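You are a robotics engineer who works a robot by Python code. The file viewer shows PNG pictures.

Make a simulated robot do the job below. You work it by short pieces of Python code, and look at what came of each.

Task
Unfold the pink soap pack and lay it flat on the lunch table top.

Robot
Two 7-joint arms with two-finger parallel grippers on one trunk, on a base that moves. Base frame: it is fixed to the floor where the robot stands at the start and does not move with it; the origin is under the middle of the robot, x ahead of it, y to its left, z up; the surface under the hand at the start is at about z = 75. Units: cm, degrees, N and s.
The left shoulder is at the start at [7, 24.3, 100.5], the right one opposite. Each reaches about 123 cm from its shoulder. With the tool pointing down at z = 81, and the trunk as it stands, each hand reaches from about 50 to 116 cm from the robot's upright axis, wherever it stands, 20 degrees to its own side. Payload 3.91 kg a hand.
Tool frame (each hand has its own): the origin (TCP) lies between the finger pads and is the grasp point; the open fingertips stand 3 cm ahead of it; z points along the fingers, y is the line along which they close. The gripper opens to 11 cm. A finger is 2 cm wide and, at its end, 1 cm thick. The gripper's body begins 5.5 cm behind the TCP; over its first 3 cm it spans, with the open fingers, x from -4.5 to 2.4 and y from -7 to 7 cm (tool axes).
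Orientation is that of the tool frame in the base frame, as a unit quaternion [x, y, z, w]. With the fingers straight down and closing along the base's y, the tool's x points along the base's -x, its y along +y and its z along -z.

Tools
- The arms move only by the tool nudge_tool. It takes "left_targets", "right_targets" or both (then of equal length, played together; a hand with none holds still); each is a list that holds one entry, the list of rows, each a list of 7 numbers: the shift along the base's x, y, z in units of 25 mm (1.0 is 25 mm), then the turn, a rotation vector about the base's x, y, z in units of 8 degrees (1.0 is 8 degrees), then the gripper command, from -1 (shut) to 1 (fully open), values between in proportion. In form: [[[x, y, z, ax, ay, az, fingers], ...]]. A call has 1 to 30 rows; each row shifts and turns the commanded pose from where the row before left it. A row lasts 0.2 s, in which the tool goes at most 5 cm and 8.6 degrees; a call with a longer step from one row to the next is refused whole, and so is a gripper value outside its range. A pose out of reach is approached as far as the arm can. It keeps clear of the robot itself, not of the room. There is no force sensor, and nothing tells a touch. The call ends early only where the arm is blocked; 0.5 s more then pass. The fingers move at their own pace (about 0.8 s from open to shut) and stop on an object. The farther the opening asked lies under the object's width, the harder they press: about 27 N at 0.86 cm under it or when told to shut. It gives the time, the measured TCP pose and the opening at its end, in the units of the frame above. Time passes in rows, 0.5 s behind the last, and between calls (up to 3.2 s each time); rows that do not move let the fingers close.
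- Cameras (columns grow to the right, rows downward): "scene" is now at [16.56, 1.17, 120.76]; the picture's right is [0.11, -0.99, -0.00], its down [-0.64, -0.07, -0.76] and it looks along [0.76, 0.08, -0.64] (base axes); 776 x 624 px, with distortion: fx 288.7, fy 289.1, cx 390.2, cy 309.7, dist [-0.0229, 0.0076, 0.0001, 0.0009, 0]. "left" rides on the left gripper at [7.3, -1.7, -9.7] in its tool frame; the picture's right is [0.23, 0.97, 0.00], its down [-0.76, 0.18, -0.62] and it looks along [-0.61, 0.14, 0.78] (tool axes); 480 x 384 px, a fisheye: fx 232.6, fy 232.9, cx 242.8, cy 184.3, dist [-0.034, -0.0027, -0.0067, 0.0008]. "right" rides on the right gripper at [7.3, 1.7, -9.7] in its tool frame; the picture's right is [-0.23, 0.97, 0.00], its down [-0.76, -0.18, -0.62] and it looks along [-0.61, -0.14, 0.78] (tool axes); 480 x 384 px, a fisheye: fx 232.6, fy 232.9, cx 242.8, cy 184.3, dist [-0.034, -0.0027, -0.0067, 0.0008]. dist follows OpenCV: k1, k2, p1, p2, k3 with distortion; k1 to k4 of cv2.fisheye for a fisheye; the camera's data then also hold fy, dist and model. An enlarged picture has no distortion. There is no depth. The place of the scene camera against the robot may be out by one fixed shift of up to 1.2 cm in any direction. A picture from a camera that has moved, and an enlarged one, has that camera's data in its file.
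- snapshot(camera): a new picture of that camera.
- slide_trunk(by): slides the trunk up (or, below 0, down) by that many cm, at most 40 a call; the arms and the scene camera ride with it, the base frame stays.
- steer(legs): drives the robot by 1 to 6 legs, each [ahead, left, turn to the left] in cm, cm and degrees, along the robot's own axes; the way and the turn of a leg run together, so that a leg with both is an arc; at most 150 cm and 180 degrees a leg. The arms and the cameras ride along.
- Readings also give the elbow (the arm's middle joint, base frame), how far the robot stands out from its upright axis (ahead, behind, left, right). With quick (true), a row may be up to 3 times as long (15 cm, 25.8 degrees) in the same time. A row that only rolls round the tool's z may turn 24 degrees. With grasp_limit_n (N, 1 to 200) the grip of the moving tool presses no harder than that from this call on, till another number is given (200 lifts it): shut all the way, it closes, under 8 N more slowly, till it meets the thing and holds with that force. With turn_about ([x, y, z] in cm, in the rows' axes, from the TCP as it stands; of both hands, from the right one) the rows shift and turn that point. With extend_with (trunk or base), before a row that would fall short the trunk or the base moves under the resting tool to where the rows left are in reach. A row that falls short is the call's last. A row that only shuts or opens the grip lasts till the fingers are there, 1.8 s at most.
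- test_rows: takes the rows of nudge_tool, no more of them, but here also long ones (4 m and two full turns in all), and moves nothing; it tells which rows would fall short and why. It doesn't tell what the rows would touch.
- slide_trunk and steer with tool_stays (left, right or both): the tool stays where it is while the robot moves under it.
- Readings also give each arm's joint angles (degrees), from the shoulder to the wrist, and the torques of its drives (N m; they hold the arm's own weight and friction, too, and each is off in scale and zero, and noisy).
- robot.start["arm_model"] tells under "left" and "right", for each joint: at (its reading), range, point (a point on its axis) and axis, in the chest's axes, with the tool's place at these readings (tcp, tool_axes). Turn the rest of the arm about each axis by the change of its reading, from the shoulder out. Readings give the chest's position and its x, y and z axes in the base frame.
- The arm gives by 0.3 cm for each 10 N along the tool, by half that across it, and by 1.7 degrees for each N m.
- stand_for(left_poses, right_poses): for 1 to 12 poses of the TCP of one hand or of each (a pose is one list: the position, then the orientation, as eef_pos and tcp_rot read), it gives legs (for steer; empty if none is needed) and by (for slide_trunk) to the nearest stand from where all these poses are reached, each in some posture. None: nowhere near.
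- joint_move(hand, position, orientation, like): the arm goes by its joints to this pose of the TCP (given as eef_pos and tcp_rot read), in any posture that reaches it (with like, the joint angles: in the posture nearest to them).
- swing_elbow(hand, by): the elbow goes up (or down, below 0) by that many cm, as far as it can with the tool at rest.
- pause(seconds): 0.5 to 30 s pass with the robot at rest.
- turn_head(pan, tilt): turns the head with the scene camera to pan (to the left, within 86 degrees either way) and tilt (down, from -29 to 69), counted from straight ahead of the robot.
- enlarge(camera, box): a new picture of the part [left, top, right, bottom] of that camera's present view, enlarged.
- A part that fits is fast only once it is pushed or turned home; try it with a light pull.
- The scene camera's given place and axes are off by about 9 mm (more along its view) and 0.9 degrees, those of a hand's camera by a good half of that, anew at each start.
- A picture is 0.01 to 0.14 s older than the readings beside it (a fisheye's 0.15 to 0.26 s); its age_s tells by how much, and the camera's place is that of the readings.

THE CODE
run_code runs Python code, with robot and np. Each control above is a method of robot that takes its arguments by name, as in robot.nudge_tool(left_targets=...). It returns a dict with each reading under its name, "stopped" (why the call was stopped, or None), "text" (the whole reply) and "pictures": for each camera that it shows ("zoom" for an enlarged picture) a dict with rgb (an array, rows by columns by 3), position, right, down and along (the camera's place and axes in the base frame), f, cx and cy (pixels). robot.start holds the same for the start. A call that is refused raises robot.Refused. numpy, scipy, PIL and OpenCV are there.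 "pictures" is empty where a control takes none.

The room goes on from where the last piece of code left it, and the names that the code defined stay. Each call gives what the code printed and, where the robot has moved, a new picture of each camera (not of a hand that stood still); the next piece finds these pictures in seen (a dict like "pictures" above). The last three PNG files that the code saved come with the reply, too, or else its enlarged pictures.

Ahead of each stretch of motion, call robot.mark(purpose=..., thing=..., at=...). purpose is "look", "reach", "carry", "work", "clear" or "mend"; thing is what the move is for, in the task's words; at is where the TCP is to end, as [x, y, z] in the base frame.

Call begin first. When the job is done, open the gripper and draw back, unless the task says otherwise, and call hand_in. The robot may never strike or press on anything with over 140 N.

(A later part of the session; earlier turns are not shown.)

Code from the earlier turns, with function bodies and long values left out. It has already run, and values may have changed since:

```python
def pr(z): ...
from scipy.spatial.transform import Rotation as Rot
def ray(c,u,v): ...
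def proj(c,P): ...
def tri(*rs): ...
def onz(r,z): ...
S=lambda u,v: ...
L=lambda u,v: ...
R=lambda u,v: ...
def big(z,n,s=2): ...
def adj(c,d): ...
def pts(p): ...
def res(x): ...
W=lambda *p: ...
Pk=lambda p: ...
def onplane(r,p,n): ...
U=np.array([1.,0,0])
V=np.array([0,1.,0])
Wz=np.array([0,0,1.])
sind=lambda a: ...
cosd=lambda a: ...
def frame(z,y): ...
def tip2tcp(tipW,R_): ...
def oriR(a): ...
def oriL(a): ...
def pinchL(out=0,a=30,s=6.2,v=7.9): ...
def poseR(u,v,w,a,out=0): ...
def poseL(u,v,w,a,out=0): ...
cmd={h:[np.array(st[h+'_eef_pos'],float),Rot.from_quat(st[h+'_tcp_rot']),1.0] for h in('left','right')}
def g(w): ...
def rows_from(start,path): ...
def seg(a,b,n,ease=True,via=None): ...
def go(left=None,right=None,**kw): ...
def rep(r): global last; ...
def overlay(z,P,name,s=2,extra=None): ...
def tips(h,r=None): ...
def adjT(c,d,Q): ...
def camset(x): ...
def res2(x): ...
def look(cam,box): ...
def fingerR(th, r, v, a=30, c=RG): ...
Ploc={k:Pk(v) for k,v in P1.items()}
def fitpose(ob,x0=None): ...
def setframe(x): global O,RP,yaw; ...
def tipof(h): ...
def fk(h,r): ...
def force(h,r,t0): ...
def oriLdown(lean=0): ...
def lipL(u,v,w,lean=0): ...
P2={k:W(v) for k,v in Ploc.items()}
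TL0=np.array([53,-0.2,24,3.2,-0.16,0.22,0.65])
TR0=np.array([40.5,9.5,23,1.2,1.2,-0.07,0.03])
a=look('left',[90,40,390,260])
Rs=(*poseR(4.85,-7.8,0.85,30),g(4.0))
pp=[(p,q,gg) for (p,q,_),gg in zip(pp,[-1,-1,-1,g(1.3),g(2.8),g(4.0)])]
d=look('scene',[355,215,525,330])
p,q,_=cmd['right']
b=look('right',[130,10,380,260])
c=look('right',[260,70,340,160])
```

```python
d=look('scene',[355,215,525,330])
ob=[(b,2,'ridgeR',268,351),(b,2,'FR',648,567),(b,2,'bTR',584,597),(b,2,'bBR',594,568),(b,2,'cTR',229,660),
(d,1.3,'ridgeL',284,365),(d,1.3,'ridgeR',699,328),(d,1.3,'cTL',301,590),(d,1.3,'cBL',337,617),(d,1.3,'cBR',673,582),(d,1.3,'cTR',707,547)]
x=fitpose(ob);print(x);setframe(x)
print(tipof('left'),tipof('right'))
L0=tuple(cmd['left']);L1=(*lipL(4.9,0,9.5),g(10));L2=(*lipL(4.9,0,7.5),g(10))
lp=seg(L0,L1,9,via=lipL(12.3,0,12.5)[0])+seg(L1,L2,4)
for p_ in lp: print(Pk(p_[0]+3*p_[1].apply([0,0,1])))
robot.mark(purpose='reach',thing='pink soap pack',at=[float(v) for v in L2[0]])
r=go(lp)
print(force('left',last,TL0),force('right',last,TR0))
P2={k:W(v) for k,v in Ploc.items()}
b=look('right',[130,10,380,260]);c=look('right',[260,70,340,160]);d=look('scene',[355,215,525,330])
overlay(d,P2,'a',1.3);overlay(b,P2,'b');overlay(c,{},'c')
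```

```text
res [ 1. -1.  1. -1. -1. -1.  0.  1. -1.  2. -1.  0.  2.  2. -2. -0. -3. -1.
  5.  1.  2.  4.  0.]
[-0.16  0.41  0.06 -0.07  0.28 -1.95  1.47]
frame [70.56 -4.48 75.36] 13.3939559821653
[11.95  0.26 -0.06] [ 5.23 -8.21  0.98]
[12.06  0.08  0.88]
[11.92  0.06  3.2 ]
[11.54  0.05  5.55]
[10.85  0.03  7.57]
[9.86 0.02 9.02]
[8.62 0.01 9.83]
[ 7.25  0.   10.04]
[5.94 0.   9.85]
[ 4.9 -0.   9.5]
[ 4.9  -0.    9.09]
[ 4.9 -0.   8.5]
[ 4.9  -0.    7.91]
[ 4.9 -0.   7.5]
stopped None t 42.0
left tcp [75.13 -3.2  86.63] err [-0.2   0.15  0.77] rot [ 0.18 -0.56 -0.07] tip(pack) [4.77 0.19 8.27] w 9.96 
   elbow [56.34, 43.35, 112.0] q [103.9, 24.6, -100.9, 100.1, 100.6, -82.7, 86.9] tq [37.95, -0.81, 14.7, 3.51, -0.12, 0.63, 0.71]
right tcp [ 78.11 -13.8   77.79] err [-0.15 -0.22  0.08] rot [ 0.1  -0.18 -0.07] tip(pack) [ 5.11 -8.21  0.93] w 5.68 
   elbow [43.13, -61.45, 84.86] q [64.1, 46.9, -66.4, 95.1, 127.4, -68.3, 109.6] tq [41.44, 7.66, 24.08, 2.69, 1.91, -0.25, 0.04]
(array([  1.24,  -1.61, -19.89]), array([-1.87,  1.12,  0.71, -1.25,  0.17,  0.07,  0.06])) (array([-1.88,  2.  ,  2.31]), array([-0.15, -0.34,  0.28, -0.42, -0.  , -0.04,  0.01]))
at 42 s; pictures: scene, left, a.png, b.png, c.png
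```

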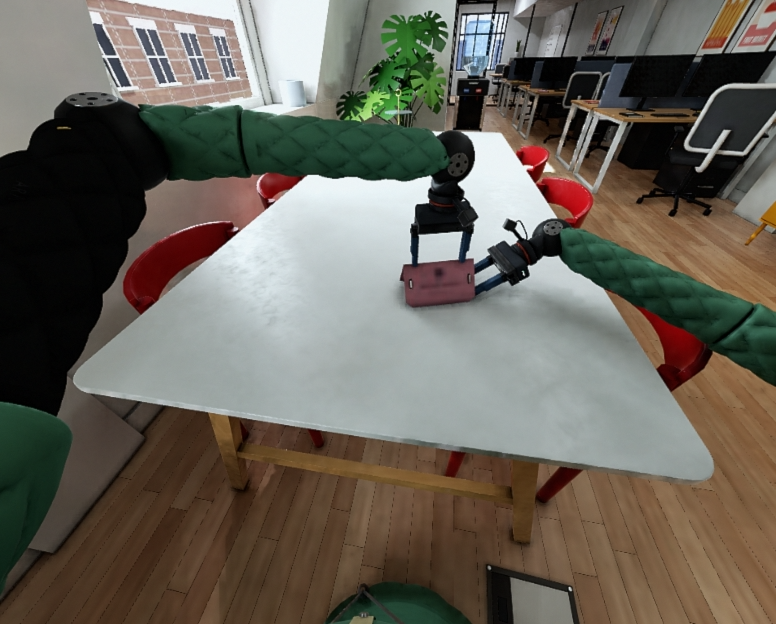

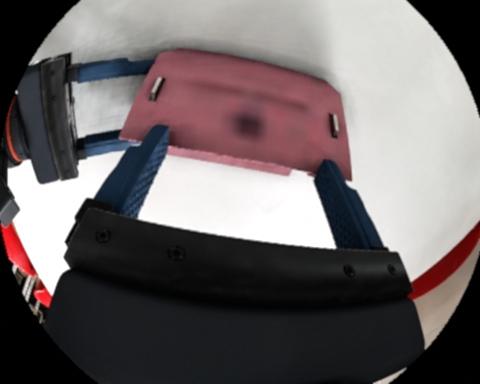

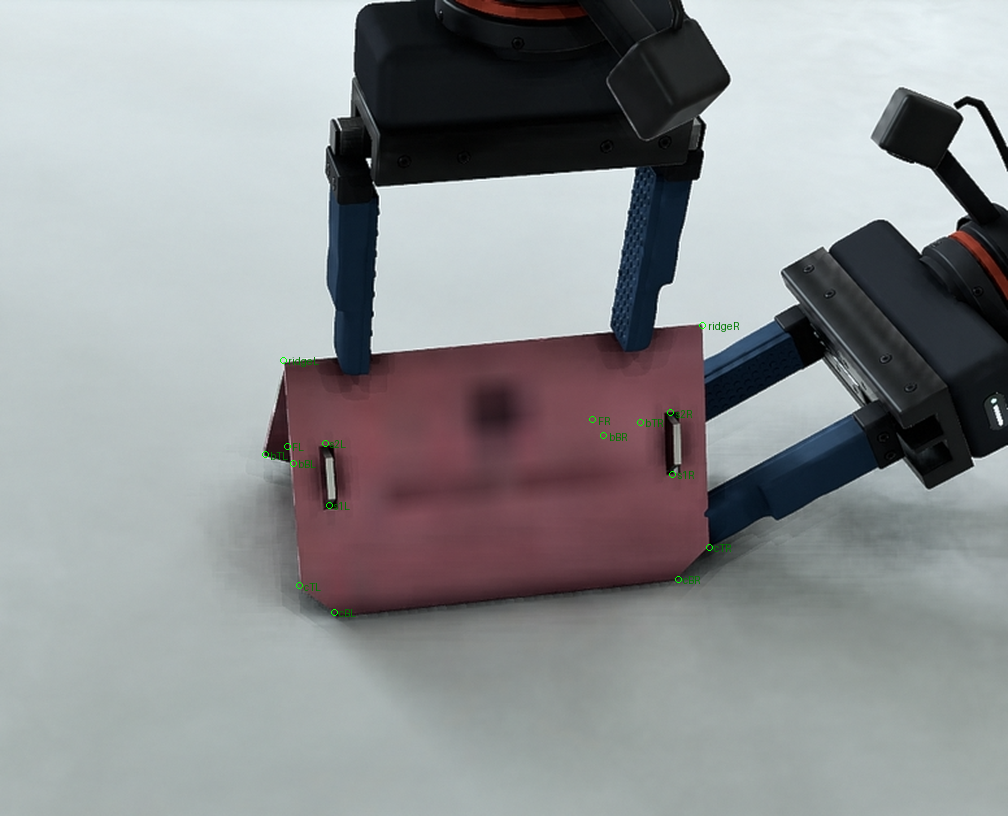

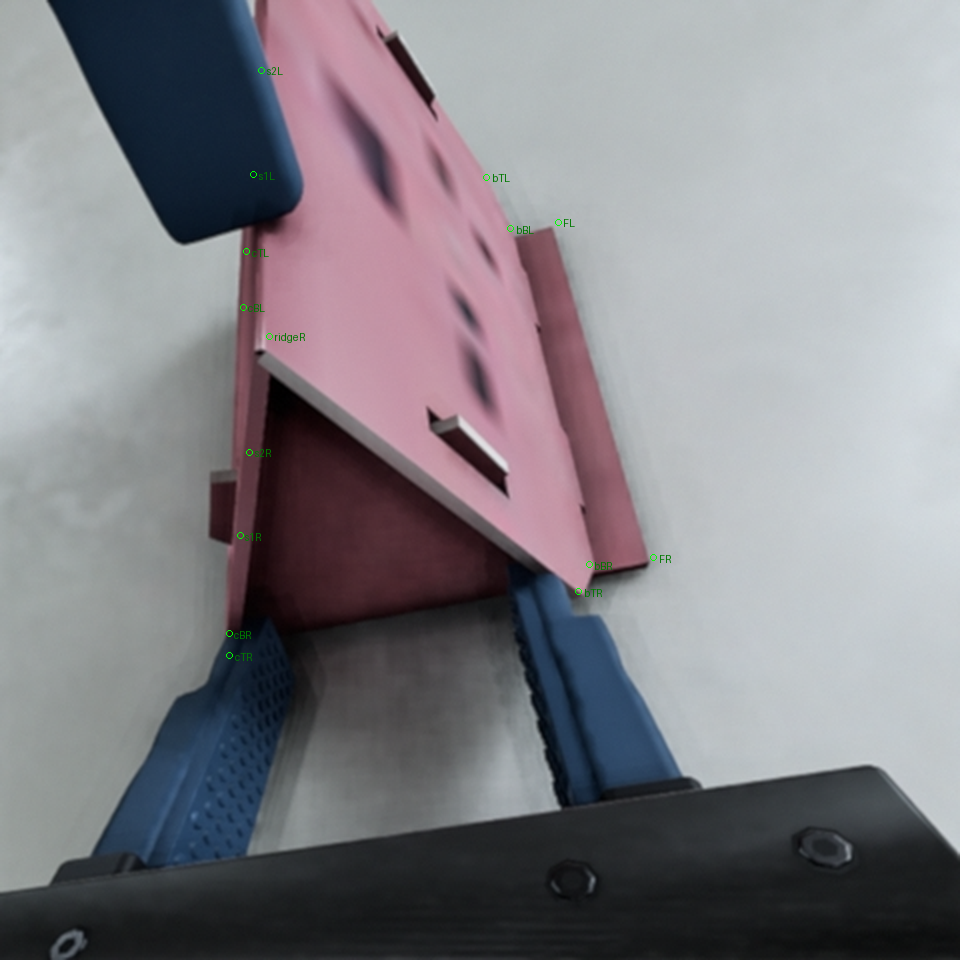

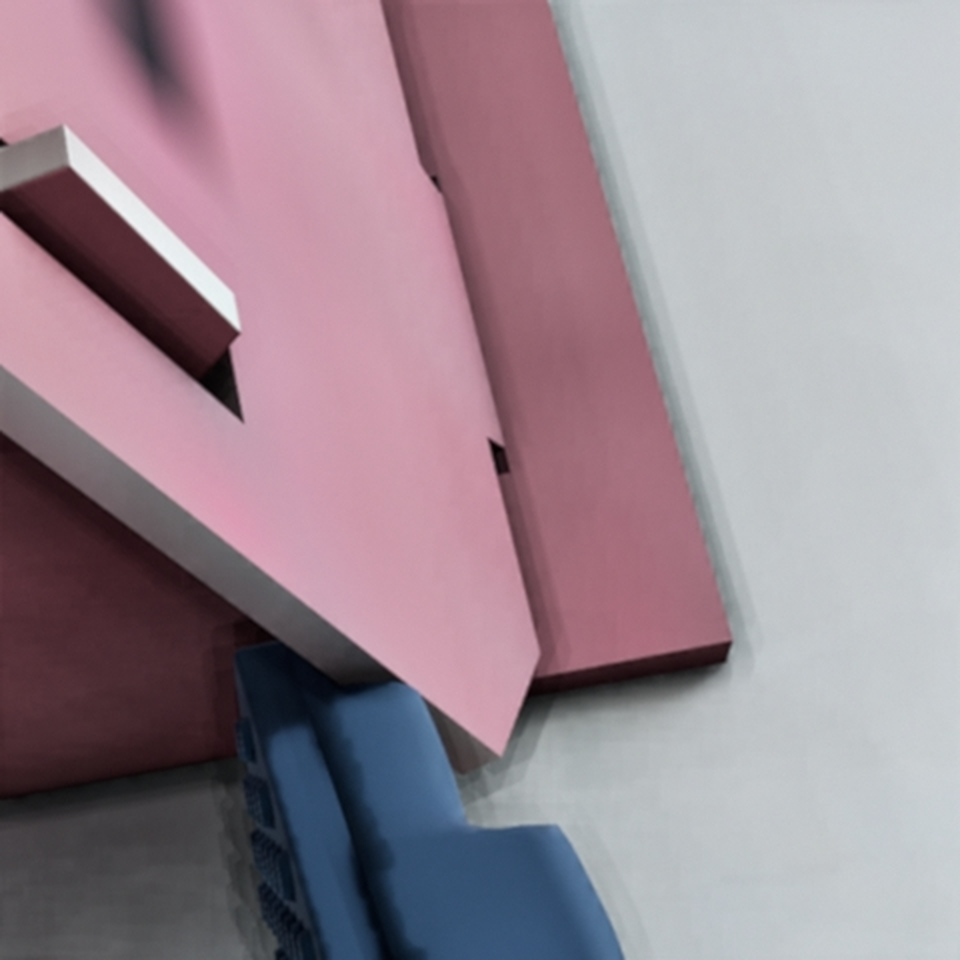

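```python
A=np.array([5.11,8.45])
def spread(D,v=-7.8,r_=7.1,extra=0.6,up=0.0):
    ha=30.6+D/2;bis=-90+D/2
    c=A+(r_*cosd(ha)+1.45-up)*np.array([cosd(bis),sind(bis)])
    Ry=Rot.from_rotvec([0,-np.radians(D/2),0])
    R_=frame(Ry.apply(V*cosd(30)-Wz*sind(30)),Ry.apply(U))
    w=2*(r_*sind(ha)-0.9)
    return tip2tcp(W(c[0],v,c[1]),R_),R_,g(w+extra)
path=[spread(D) for D in (4,8,12,16,20,23)]
for p_ in path: print(Pk(p_[0]+3*p_[1].apply([0,0,1])),(p_[2]+1)*5.5)
robot.mark(purpose='work',thing='pink soap pack',at=[float(v) for v in path[-1][0]])
r=go(right=path)
print(force('left',last,TL0),force('right',last,TR0))
a=look('left',[20,20,400,260]);b=look('right',[110,10,380,270]);d=look('scene',[355,215,525,330])
overlay(a,P2,'a');overlay(b,P2,'b');overlay(d,P2,'c',1.3)
```

```text
[ 5.37 -7.8   1.02] 6.450545147097454
[ 5.62 -7.8   1.17] 6.863381179754039
[ 5.86 -7.8   1.34] 7.266393224511744
[ 6.08 -7.8   1.52] 7.659090273273284
[ 6.3  -7.8   1.71] 8.040993885175084
[ 6.45 -7.8   1.87] 8.320057989214948
stopped None t 43.5
left tcp [75.2  -3.2  87.34] err [-0.13  0.15  1.48] rot [ 0.19 -0.67  0.05] tip(pack) [4.85 0.18 8.98] w 9.96 
   elbow [56.12, 43.58, 112.03] q [104.2, 24.8, -100.7, 100.1, 100.8, -82.9, 87.1] tq [31.88, -3.36, 11.57, 4.58, -0.21, 1.79, 0.41]
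right tcp [ 78.73 -13.47  78.36] err [-0.22 -0.3  -0.34] rot [-0.98  1.12  1.16] tip(pack) [ 6.08 -8.05  1.49] w 6.27 
   elbow [42.41, -61.68, 84.04] q [62.8, 47.5, -64.5, 97.1, 123.7, -63.3, 104.0] tq [49.82, 3.96, 31.03, 5.86, 3.4, 2.62, -0.19]
(array([  2.2 ,  -6.79, -28.86]), array([-2.18,  1.62,  0.9 , -0.82,  0.17,  0.11, -0.24])) (array([ 5.93,  7.3 , 13.24]), array([-0.96,  0.98, -0.11,  1.48, -0.03,  0.13, -0.22]))
at 44 s; pictures: scene, right, left, a.png, b.png, c.png
```

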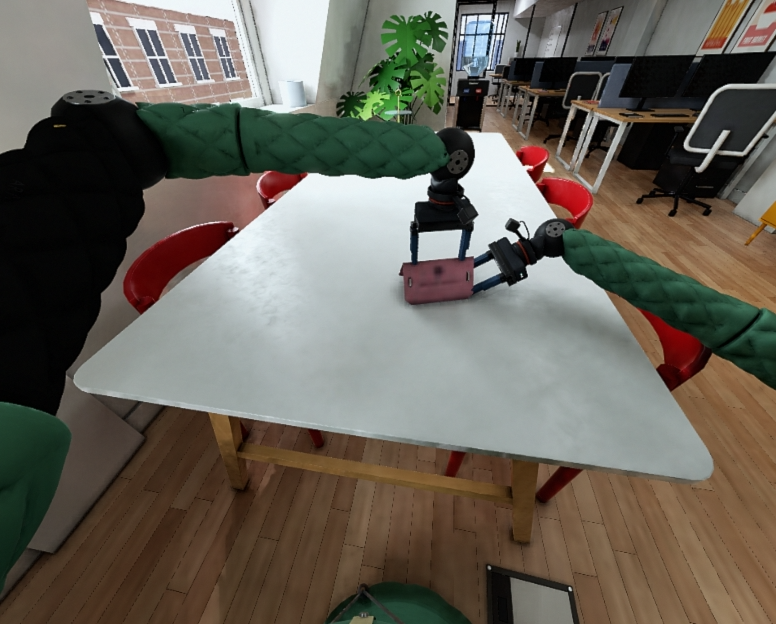

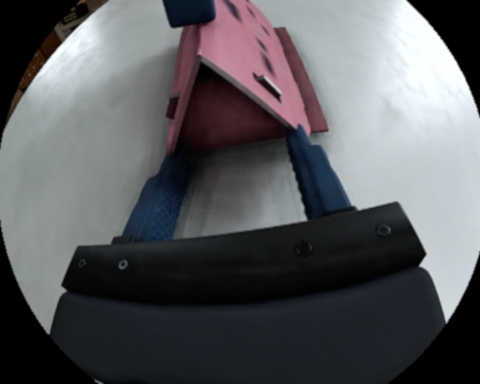

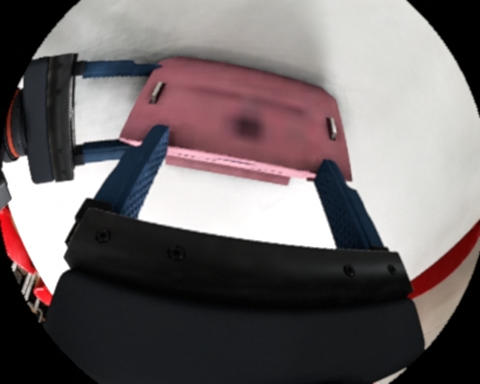

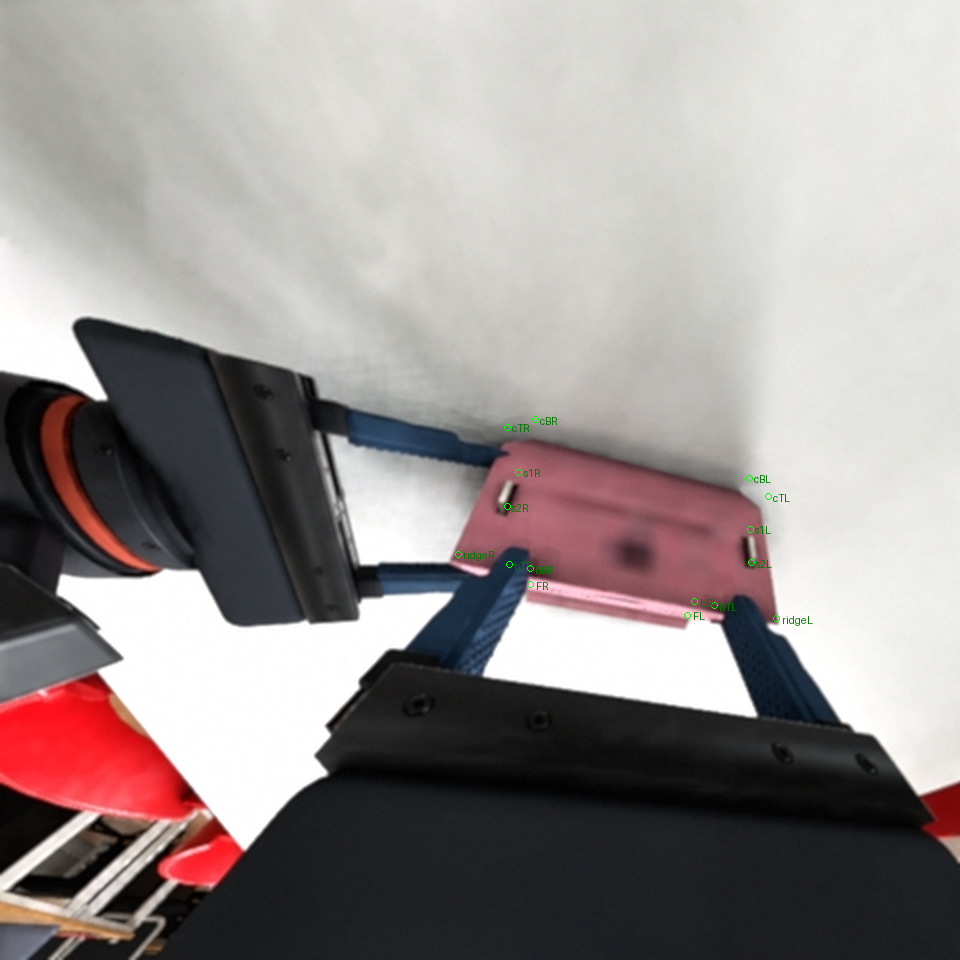

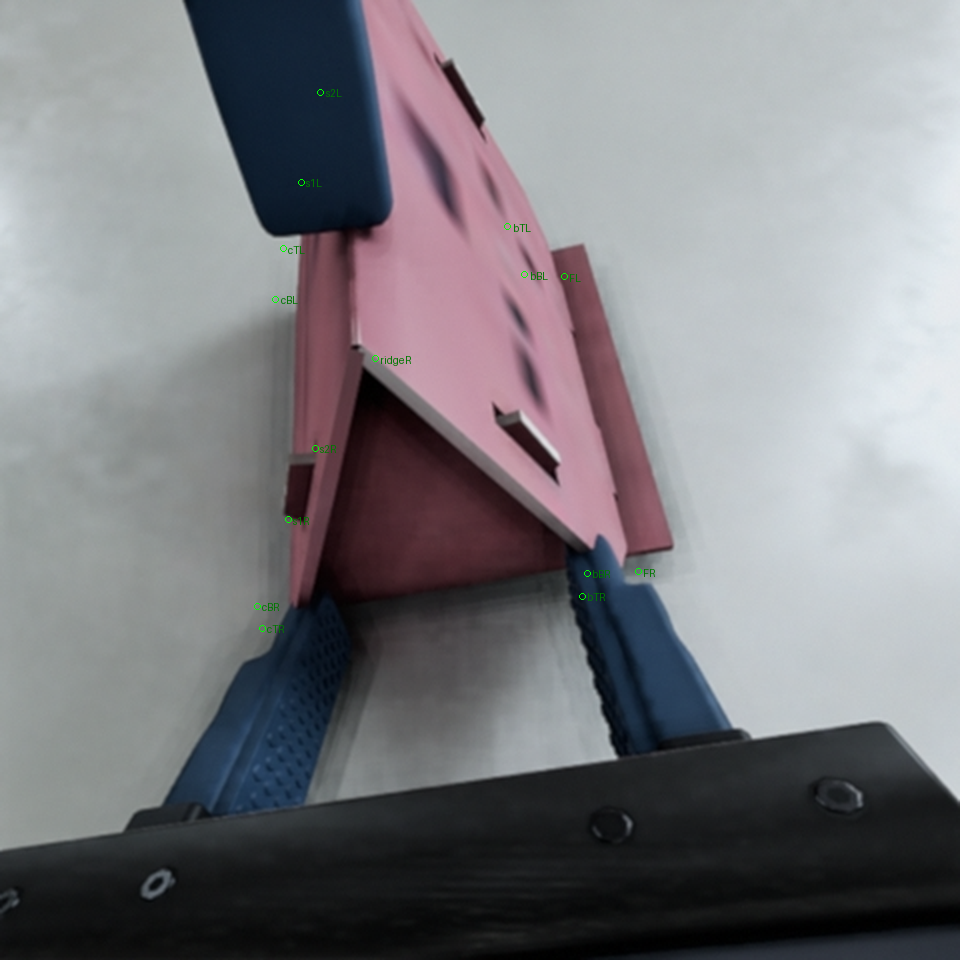

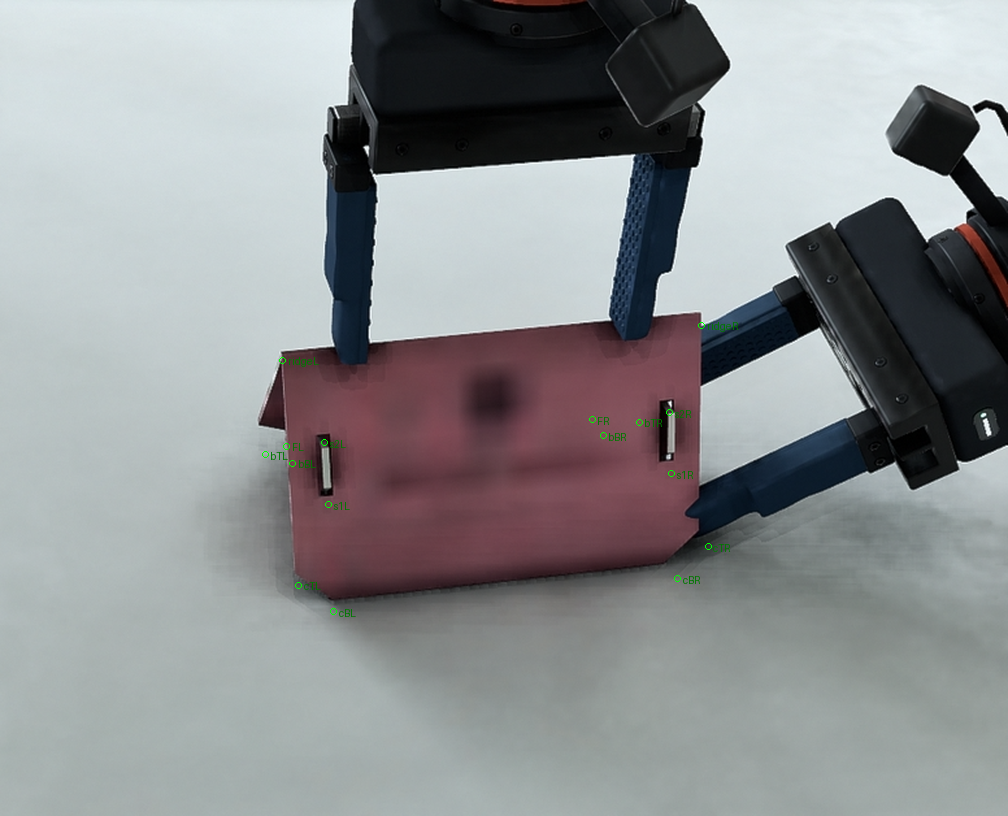

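```python
big(look('right',[285,85,330,135]),'a');big(look('right',[245,62,290,107]),'b');big(look('right',[160,45,230,125]),'c')
```

```text
at 46 s; pictures: a.png, b.png, c.png
```

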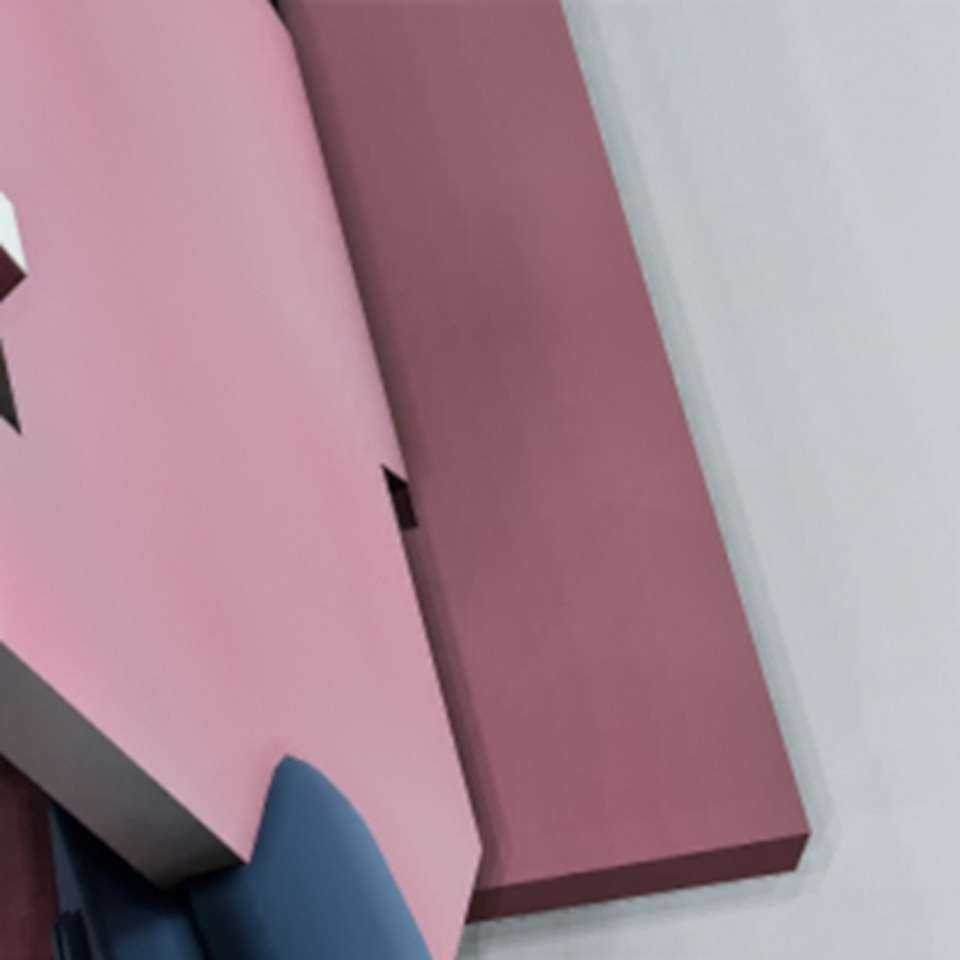

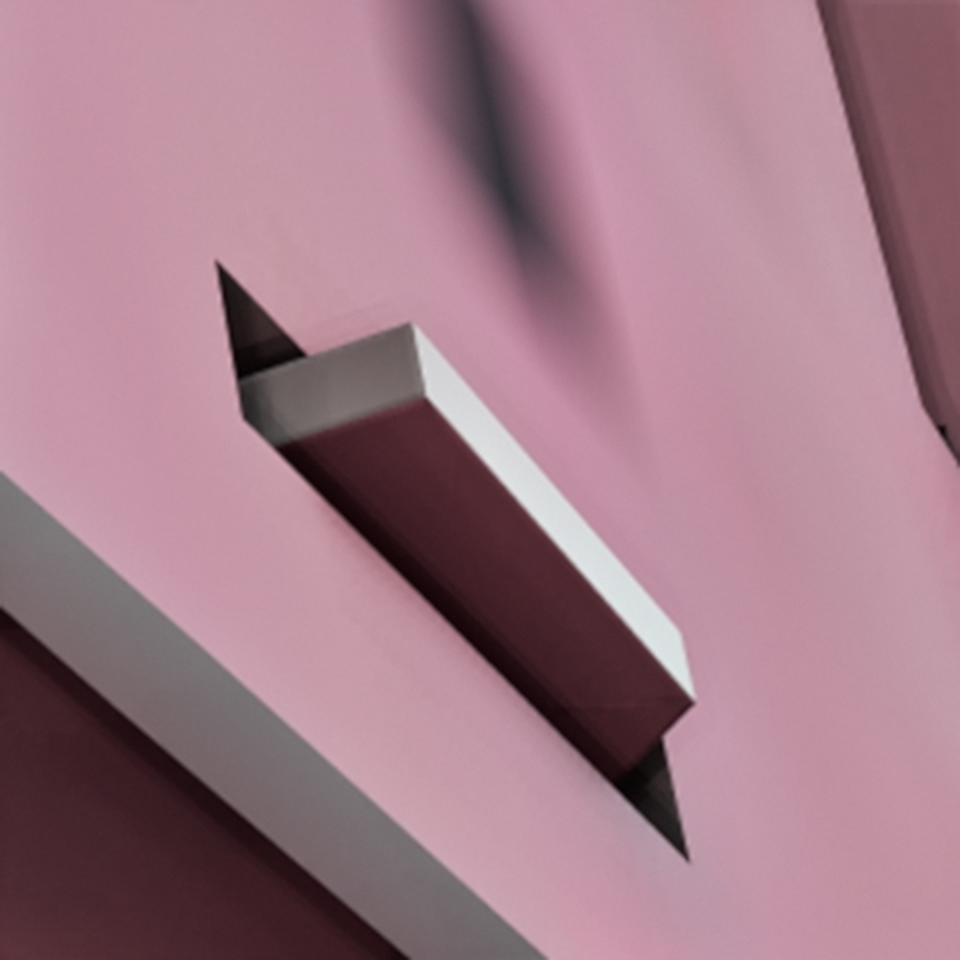

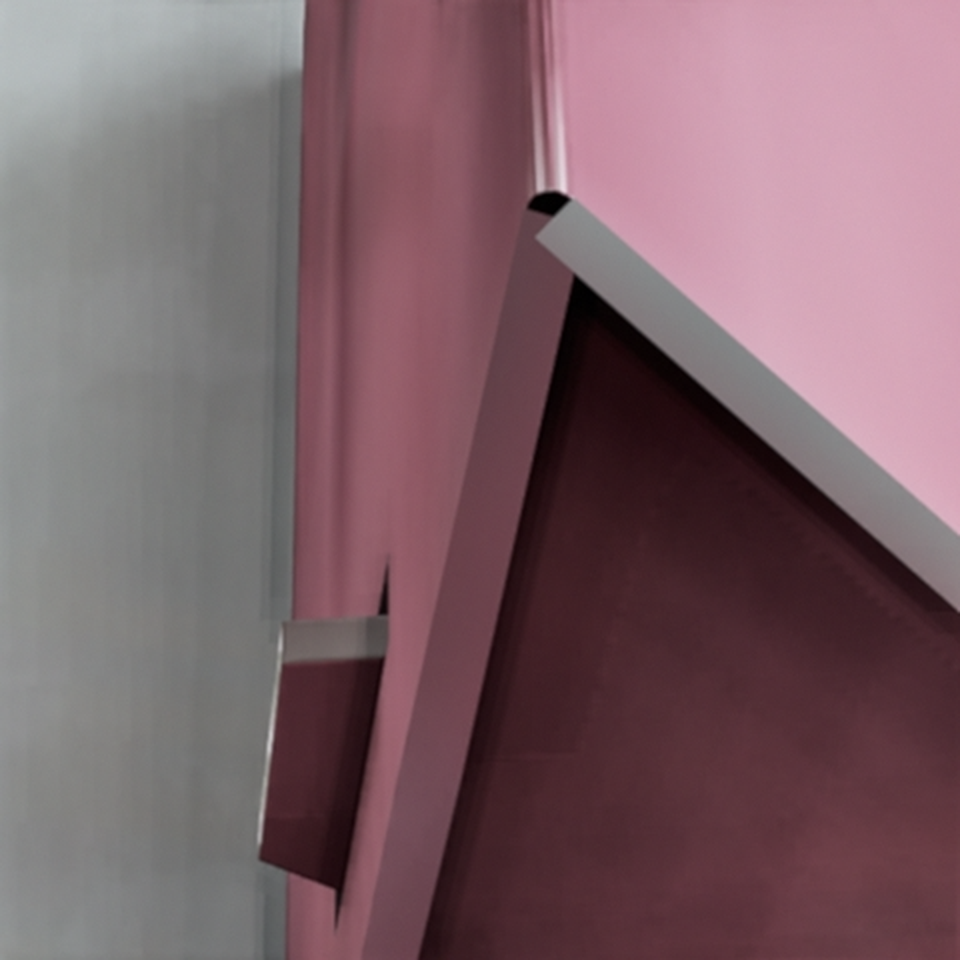

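```python
big(look('left',[135,70,180,115]),'a');big(look('left',[305,100,360,185]),'b');big(look('scene',[392,255,432,310]),'c',1.3)
```

```text
at 48 s; pictures: a.png, b.png, c.png
```

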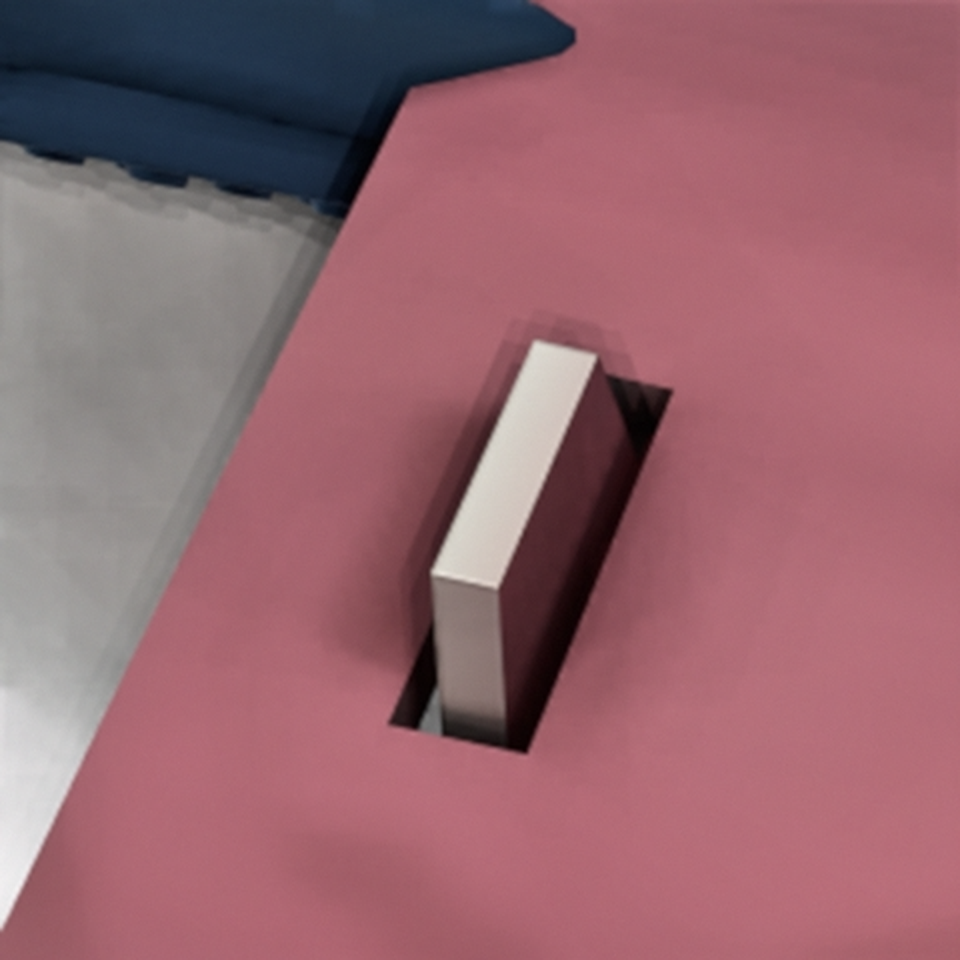

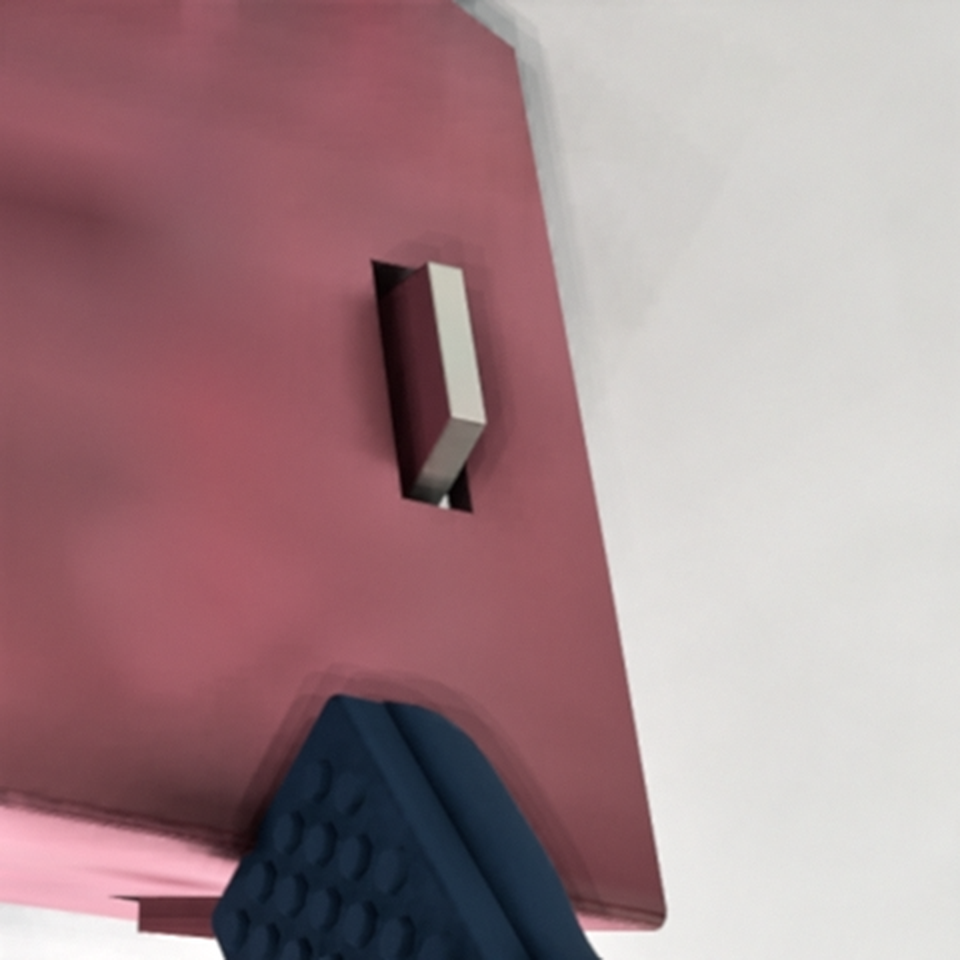

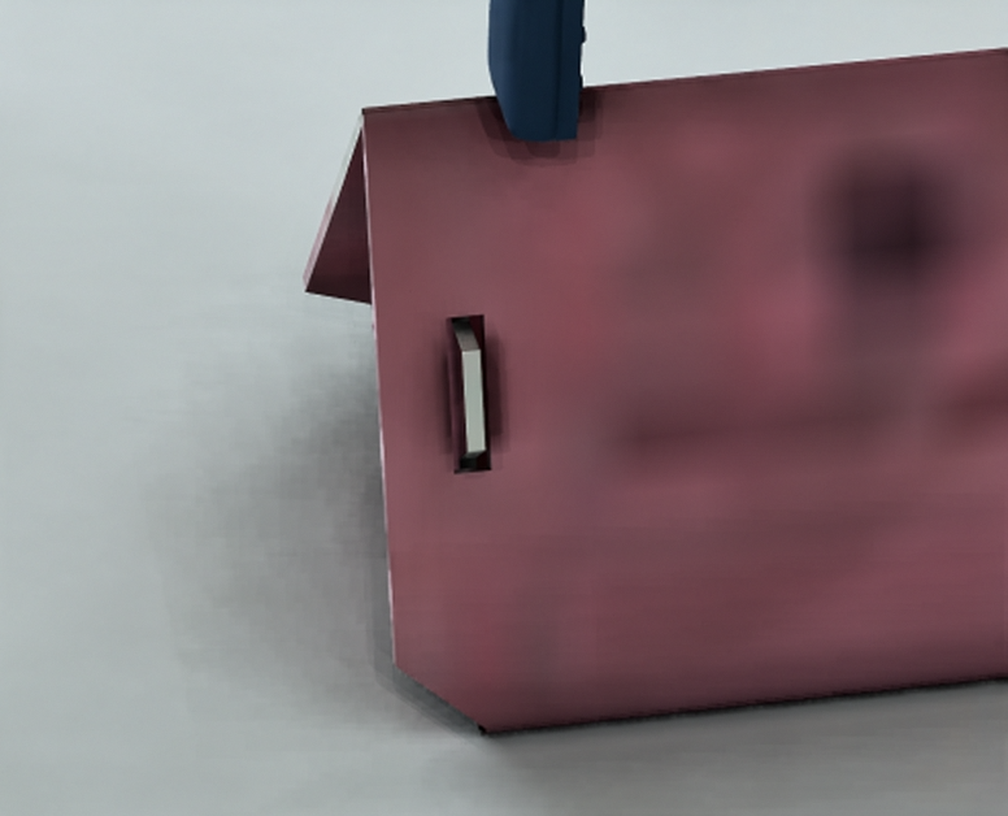

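```python
R0=tuple(cmd['right']);p1=spread(2,v=-7.9)
R1=(p1[0],p1[1],g(4.0));R2=(*poseR(5.0,-7.85,3.7,30),-1)
rp=[(R0[0],R0[1],g(6.3))]+seg((R0[0],R0[1],g(5.6)),R1,4)
rp+=[(p_,q_,gg) for (p_,q_,_),gg in zip(seg(R1,R2,7),[g(2.6),g(1.2),-1,-1,-1,-1,-1])]
L0=tuple(cmd['left']);L1=(*lipL(4.9,0,9.6),g(10));L2=(*lipL(12.2,0,2.0),g(10))
lp=[L0]*4+seg(L0,L1,3)+seg(L1,L2,9,via=lipL(12.6,0,11.5)[0])
robot.mark(purpose='mend',thing='pink soap pack',at=[float(v) for v in L2[0]])
r=go(lp,rp)
a=look('left',[90,40,390,260]);b=look('right',[130,10,380,260]);d=look('scene',[355,215,525,330])
overlay(a,{**P2,**tips('left')},'a');overlay(b,P2,'b');overlay(d,P2,'c',1.3)
```

```text
stopped None t 56.5
left tcp [82.39 -1.59 80.58] err [-0.04  0.07  0.22] rot [ 0.14 -0.21 -0.07] tip(pack) [12.19  0.08  2.22] w 10.01 
   elbow [57.7, 41.99, 108.1] q [99.2, 23.0, -103.0, 90.5, 97.8, -80.4, 79.3] tq [51.87, 0.61, 24.06, 4.23, -0.3, 0.61, 0.46]
right tcp [ 77.96 -13.66  80.76] err [ 0.11 -0.17  0.2 ] rot [-0.08 -0.26 -0.13] tip(pack) [ 5.08 -8.05  3.89] w 0.0 
   elbow [42.88, -61.94, 85.77] q [64.9, 47.6, -65.1, 97.2, 126.5, -67.2, 113.4] tq [40.79, 8.51, 23.11, 1.44, 1.41, -0.05, -0.01]
at 56 s; pictures: scene, right, left, a.png, b.png, c.png
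```

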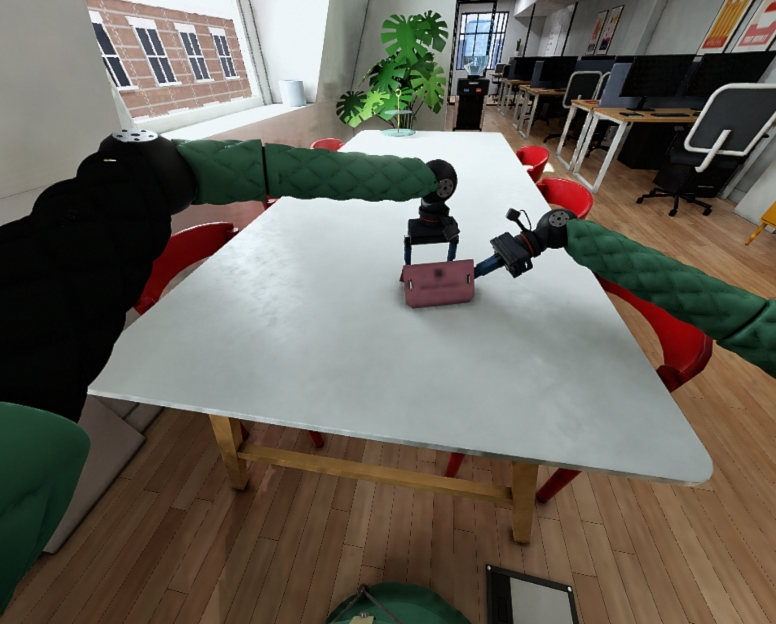

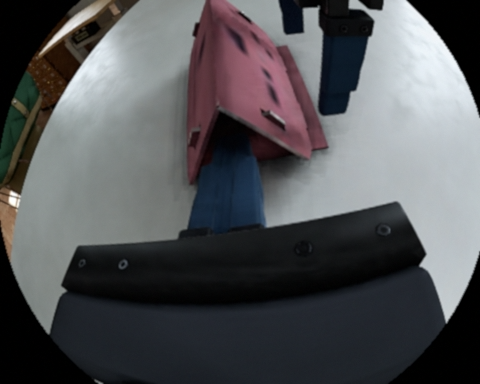

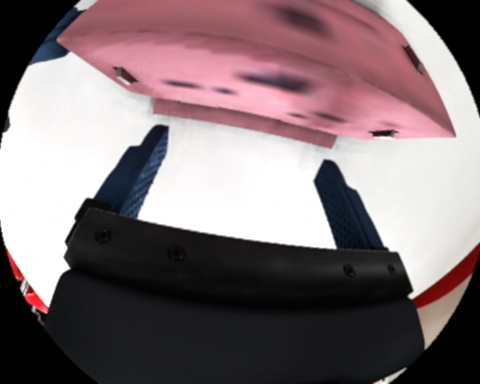

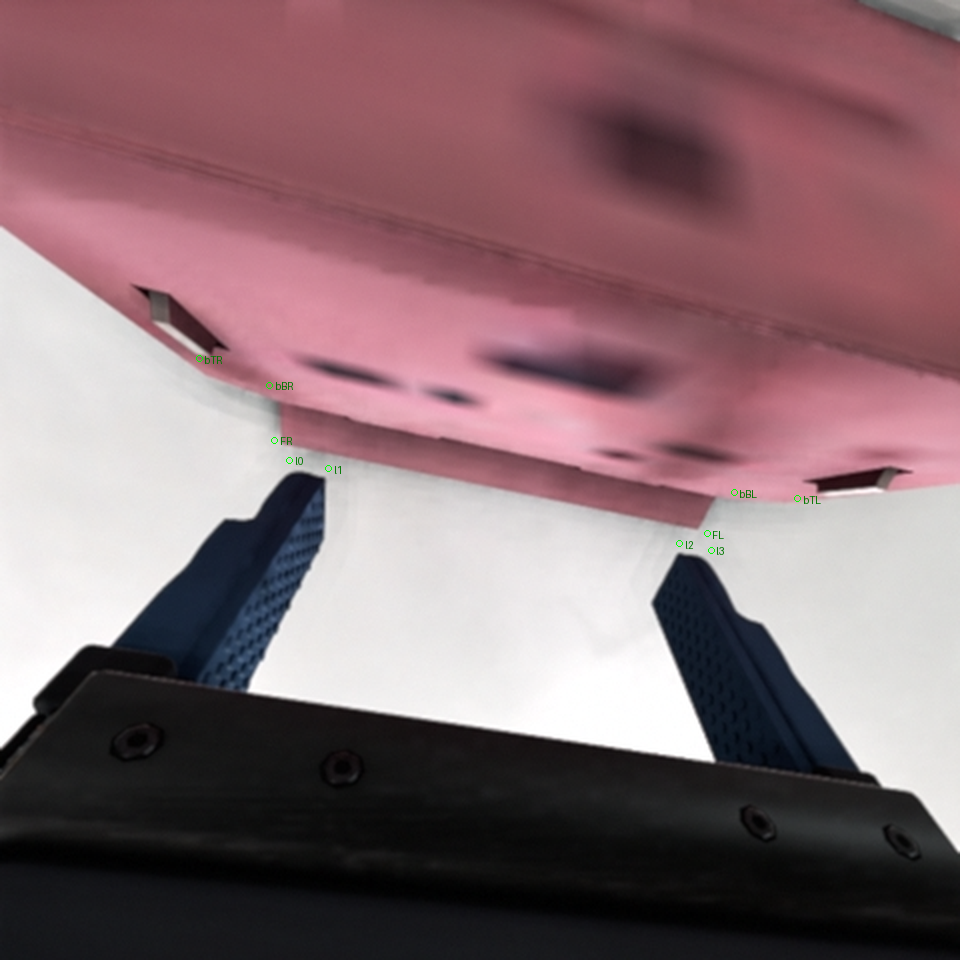

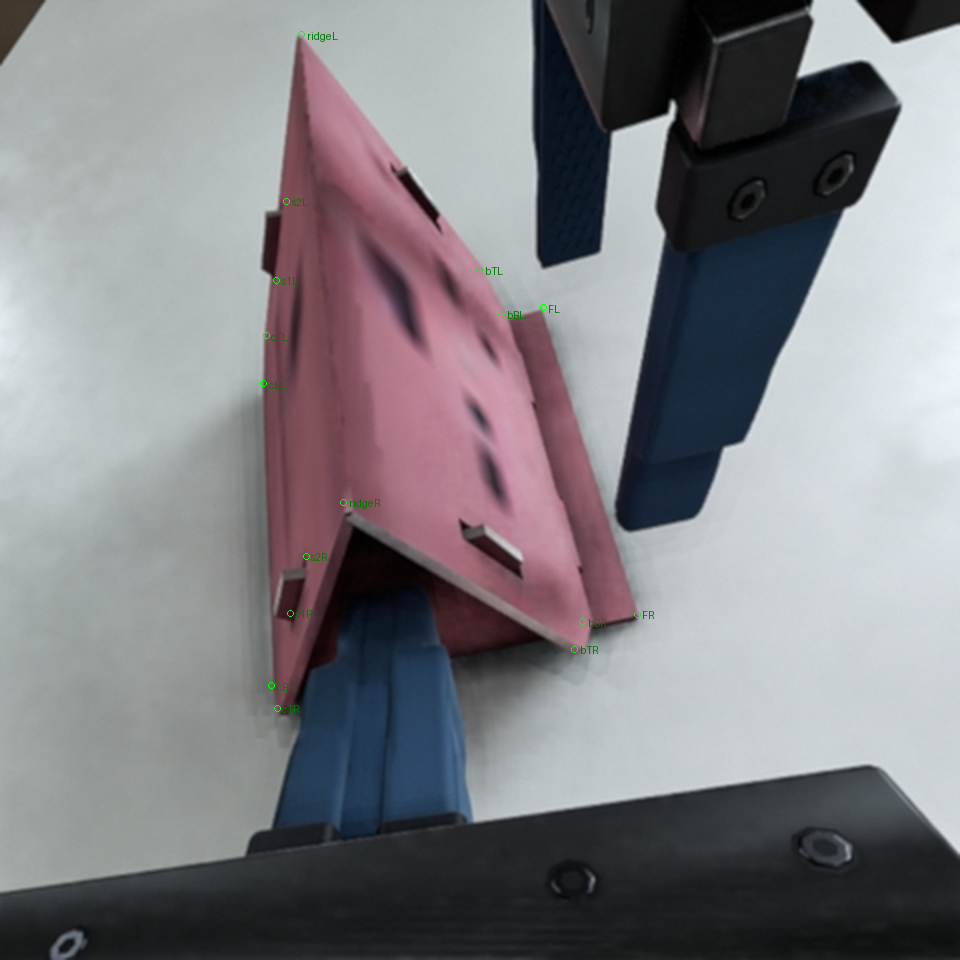

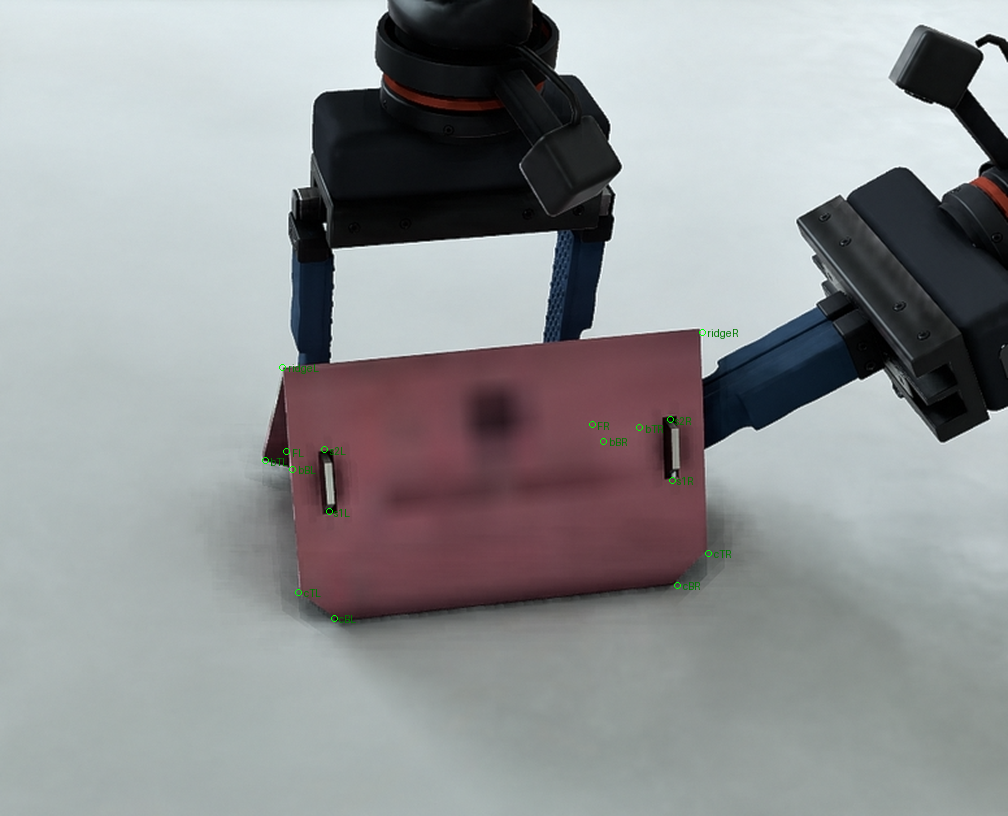

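```python
za=look('right',[280,115,335,170]);zb_=look('left',[145,85,235,135]);zc=look('left',[270,105,350,160])
big(za,'a');big(zb_,'b');big(zc,'c')
ob=[(b,2,'ridgeR',348,509),(b,2,'ridgeL',300,37),(b,2,'FR',637,617),(b,2,'FL',542,311),(b,2,'bTR',584,651),(b,2,'bBR',591,624),(b,2,'bBL',511,319),(b,2,'cTR',278,713),
(d,1.3,'ridgeL',285,367),(d,1.3,'ridgeR',699,329),(d,1.3,'cTL',302,592),(d,1.3,'cBL',337,619),(d,1.3,'cBR',674,585),(d,1.3,'cTR',708,551)]
x=fitpose(ob);print(x)
```

```text
res [ 1. -1.  4.  1.  1.  1.  2.  0. -1. -1. -0. -2. -4. -6.  0. -1.  0.  0.
  5.  3. -0.  0. -0. -0.  6.  0.  3.  2.  0.]
[ 0.   -0.11 -0.02  0.03  0.33  0.13  1.36]
at 56 s; pictures: a.png, b.png, c.png
```

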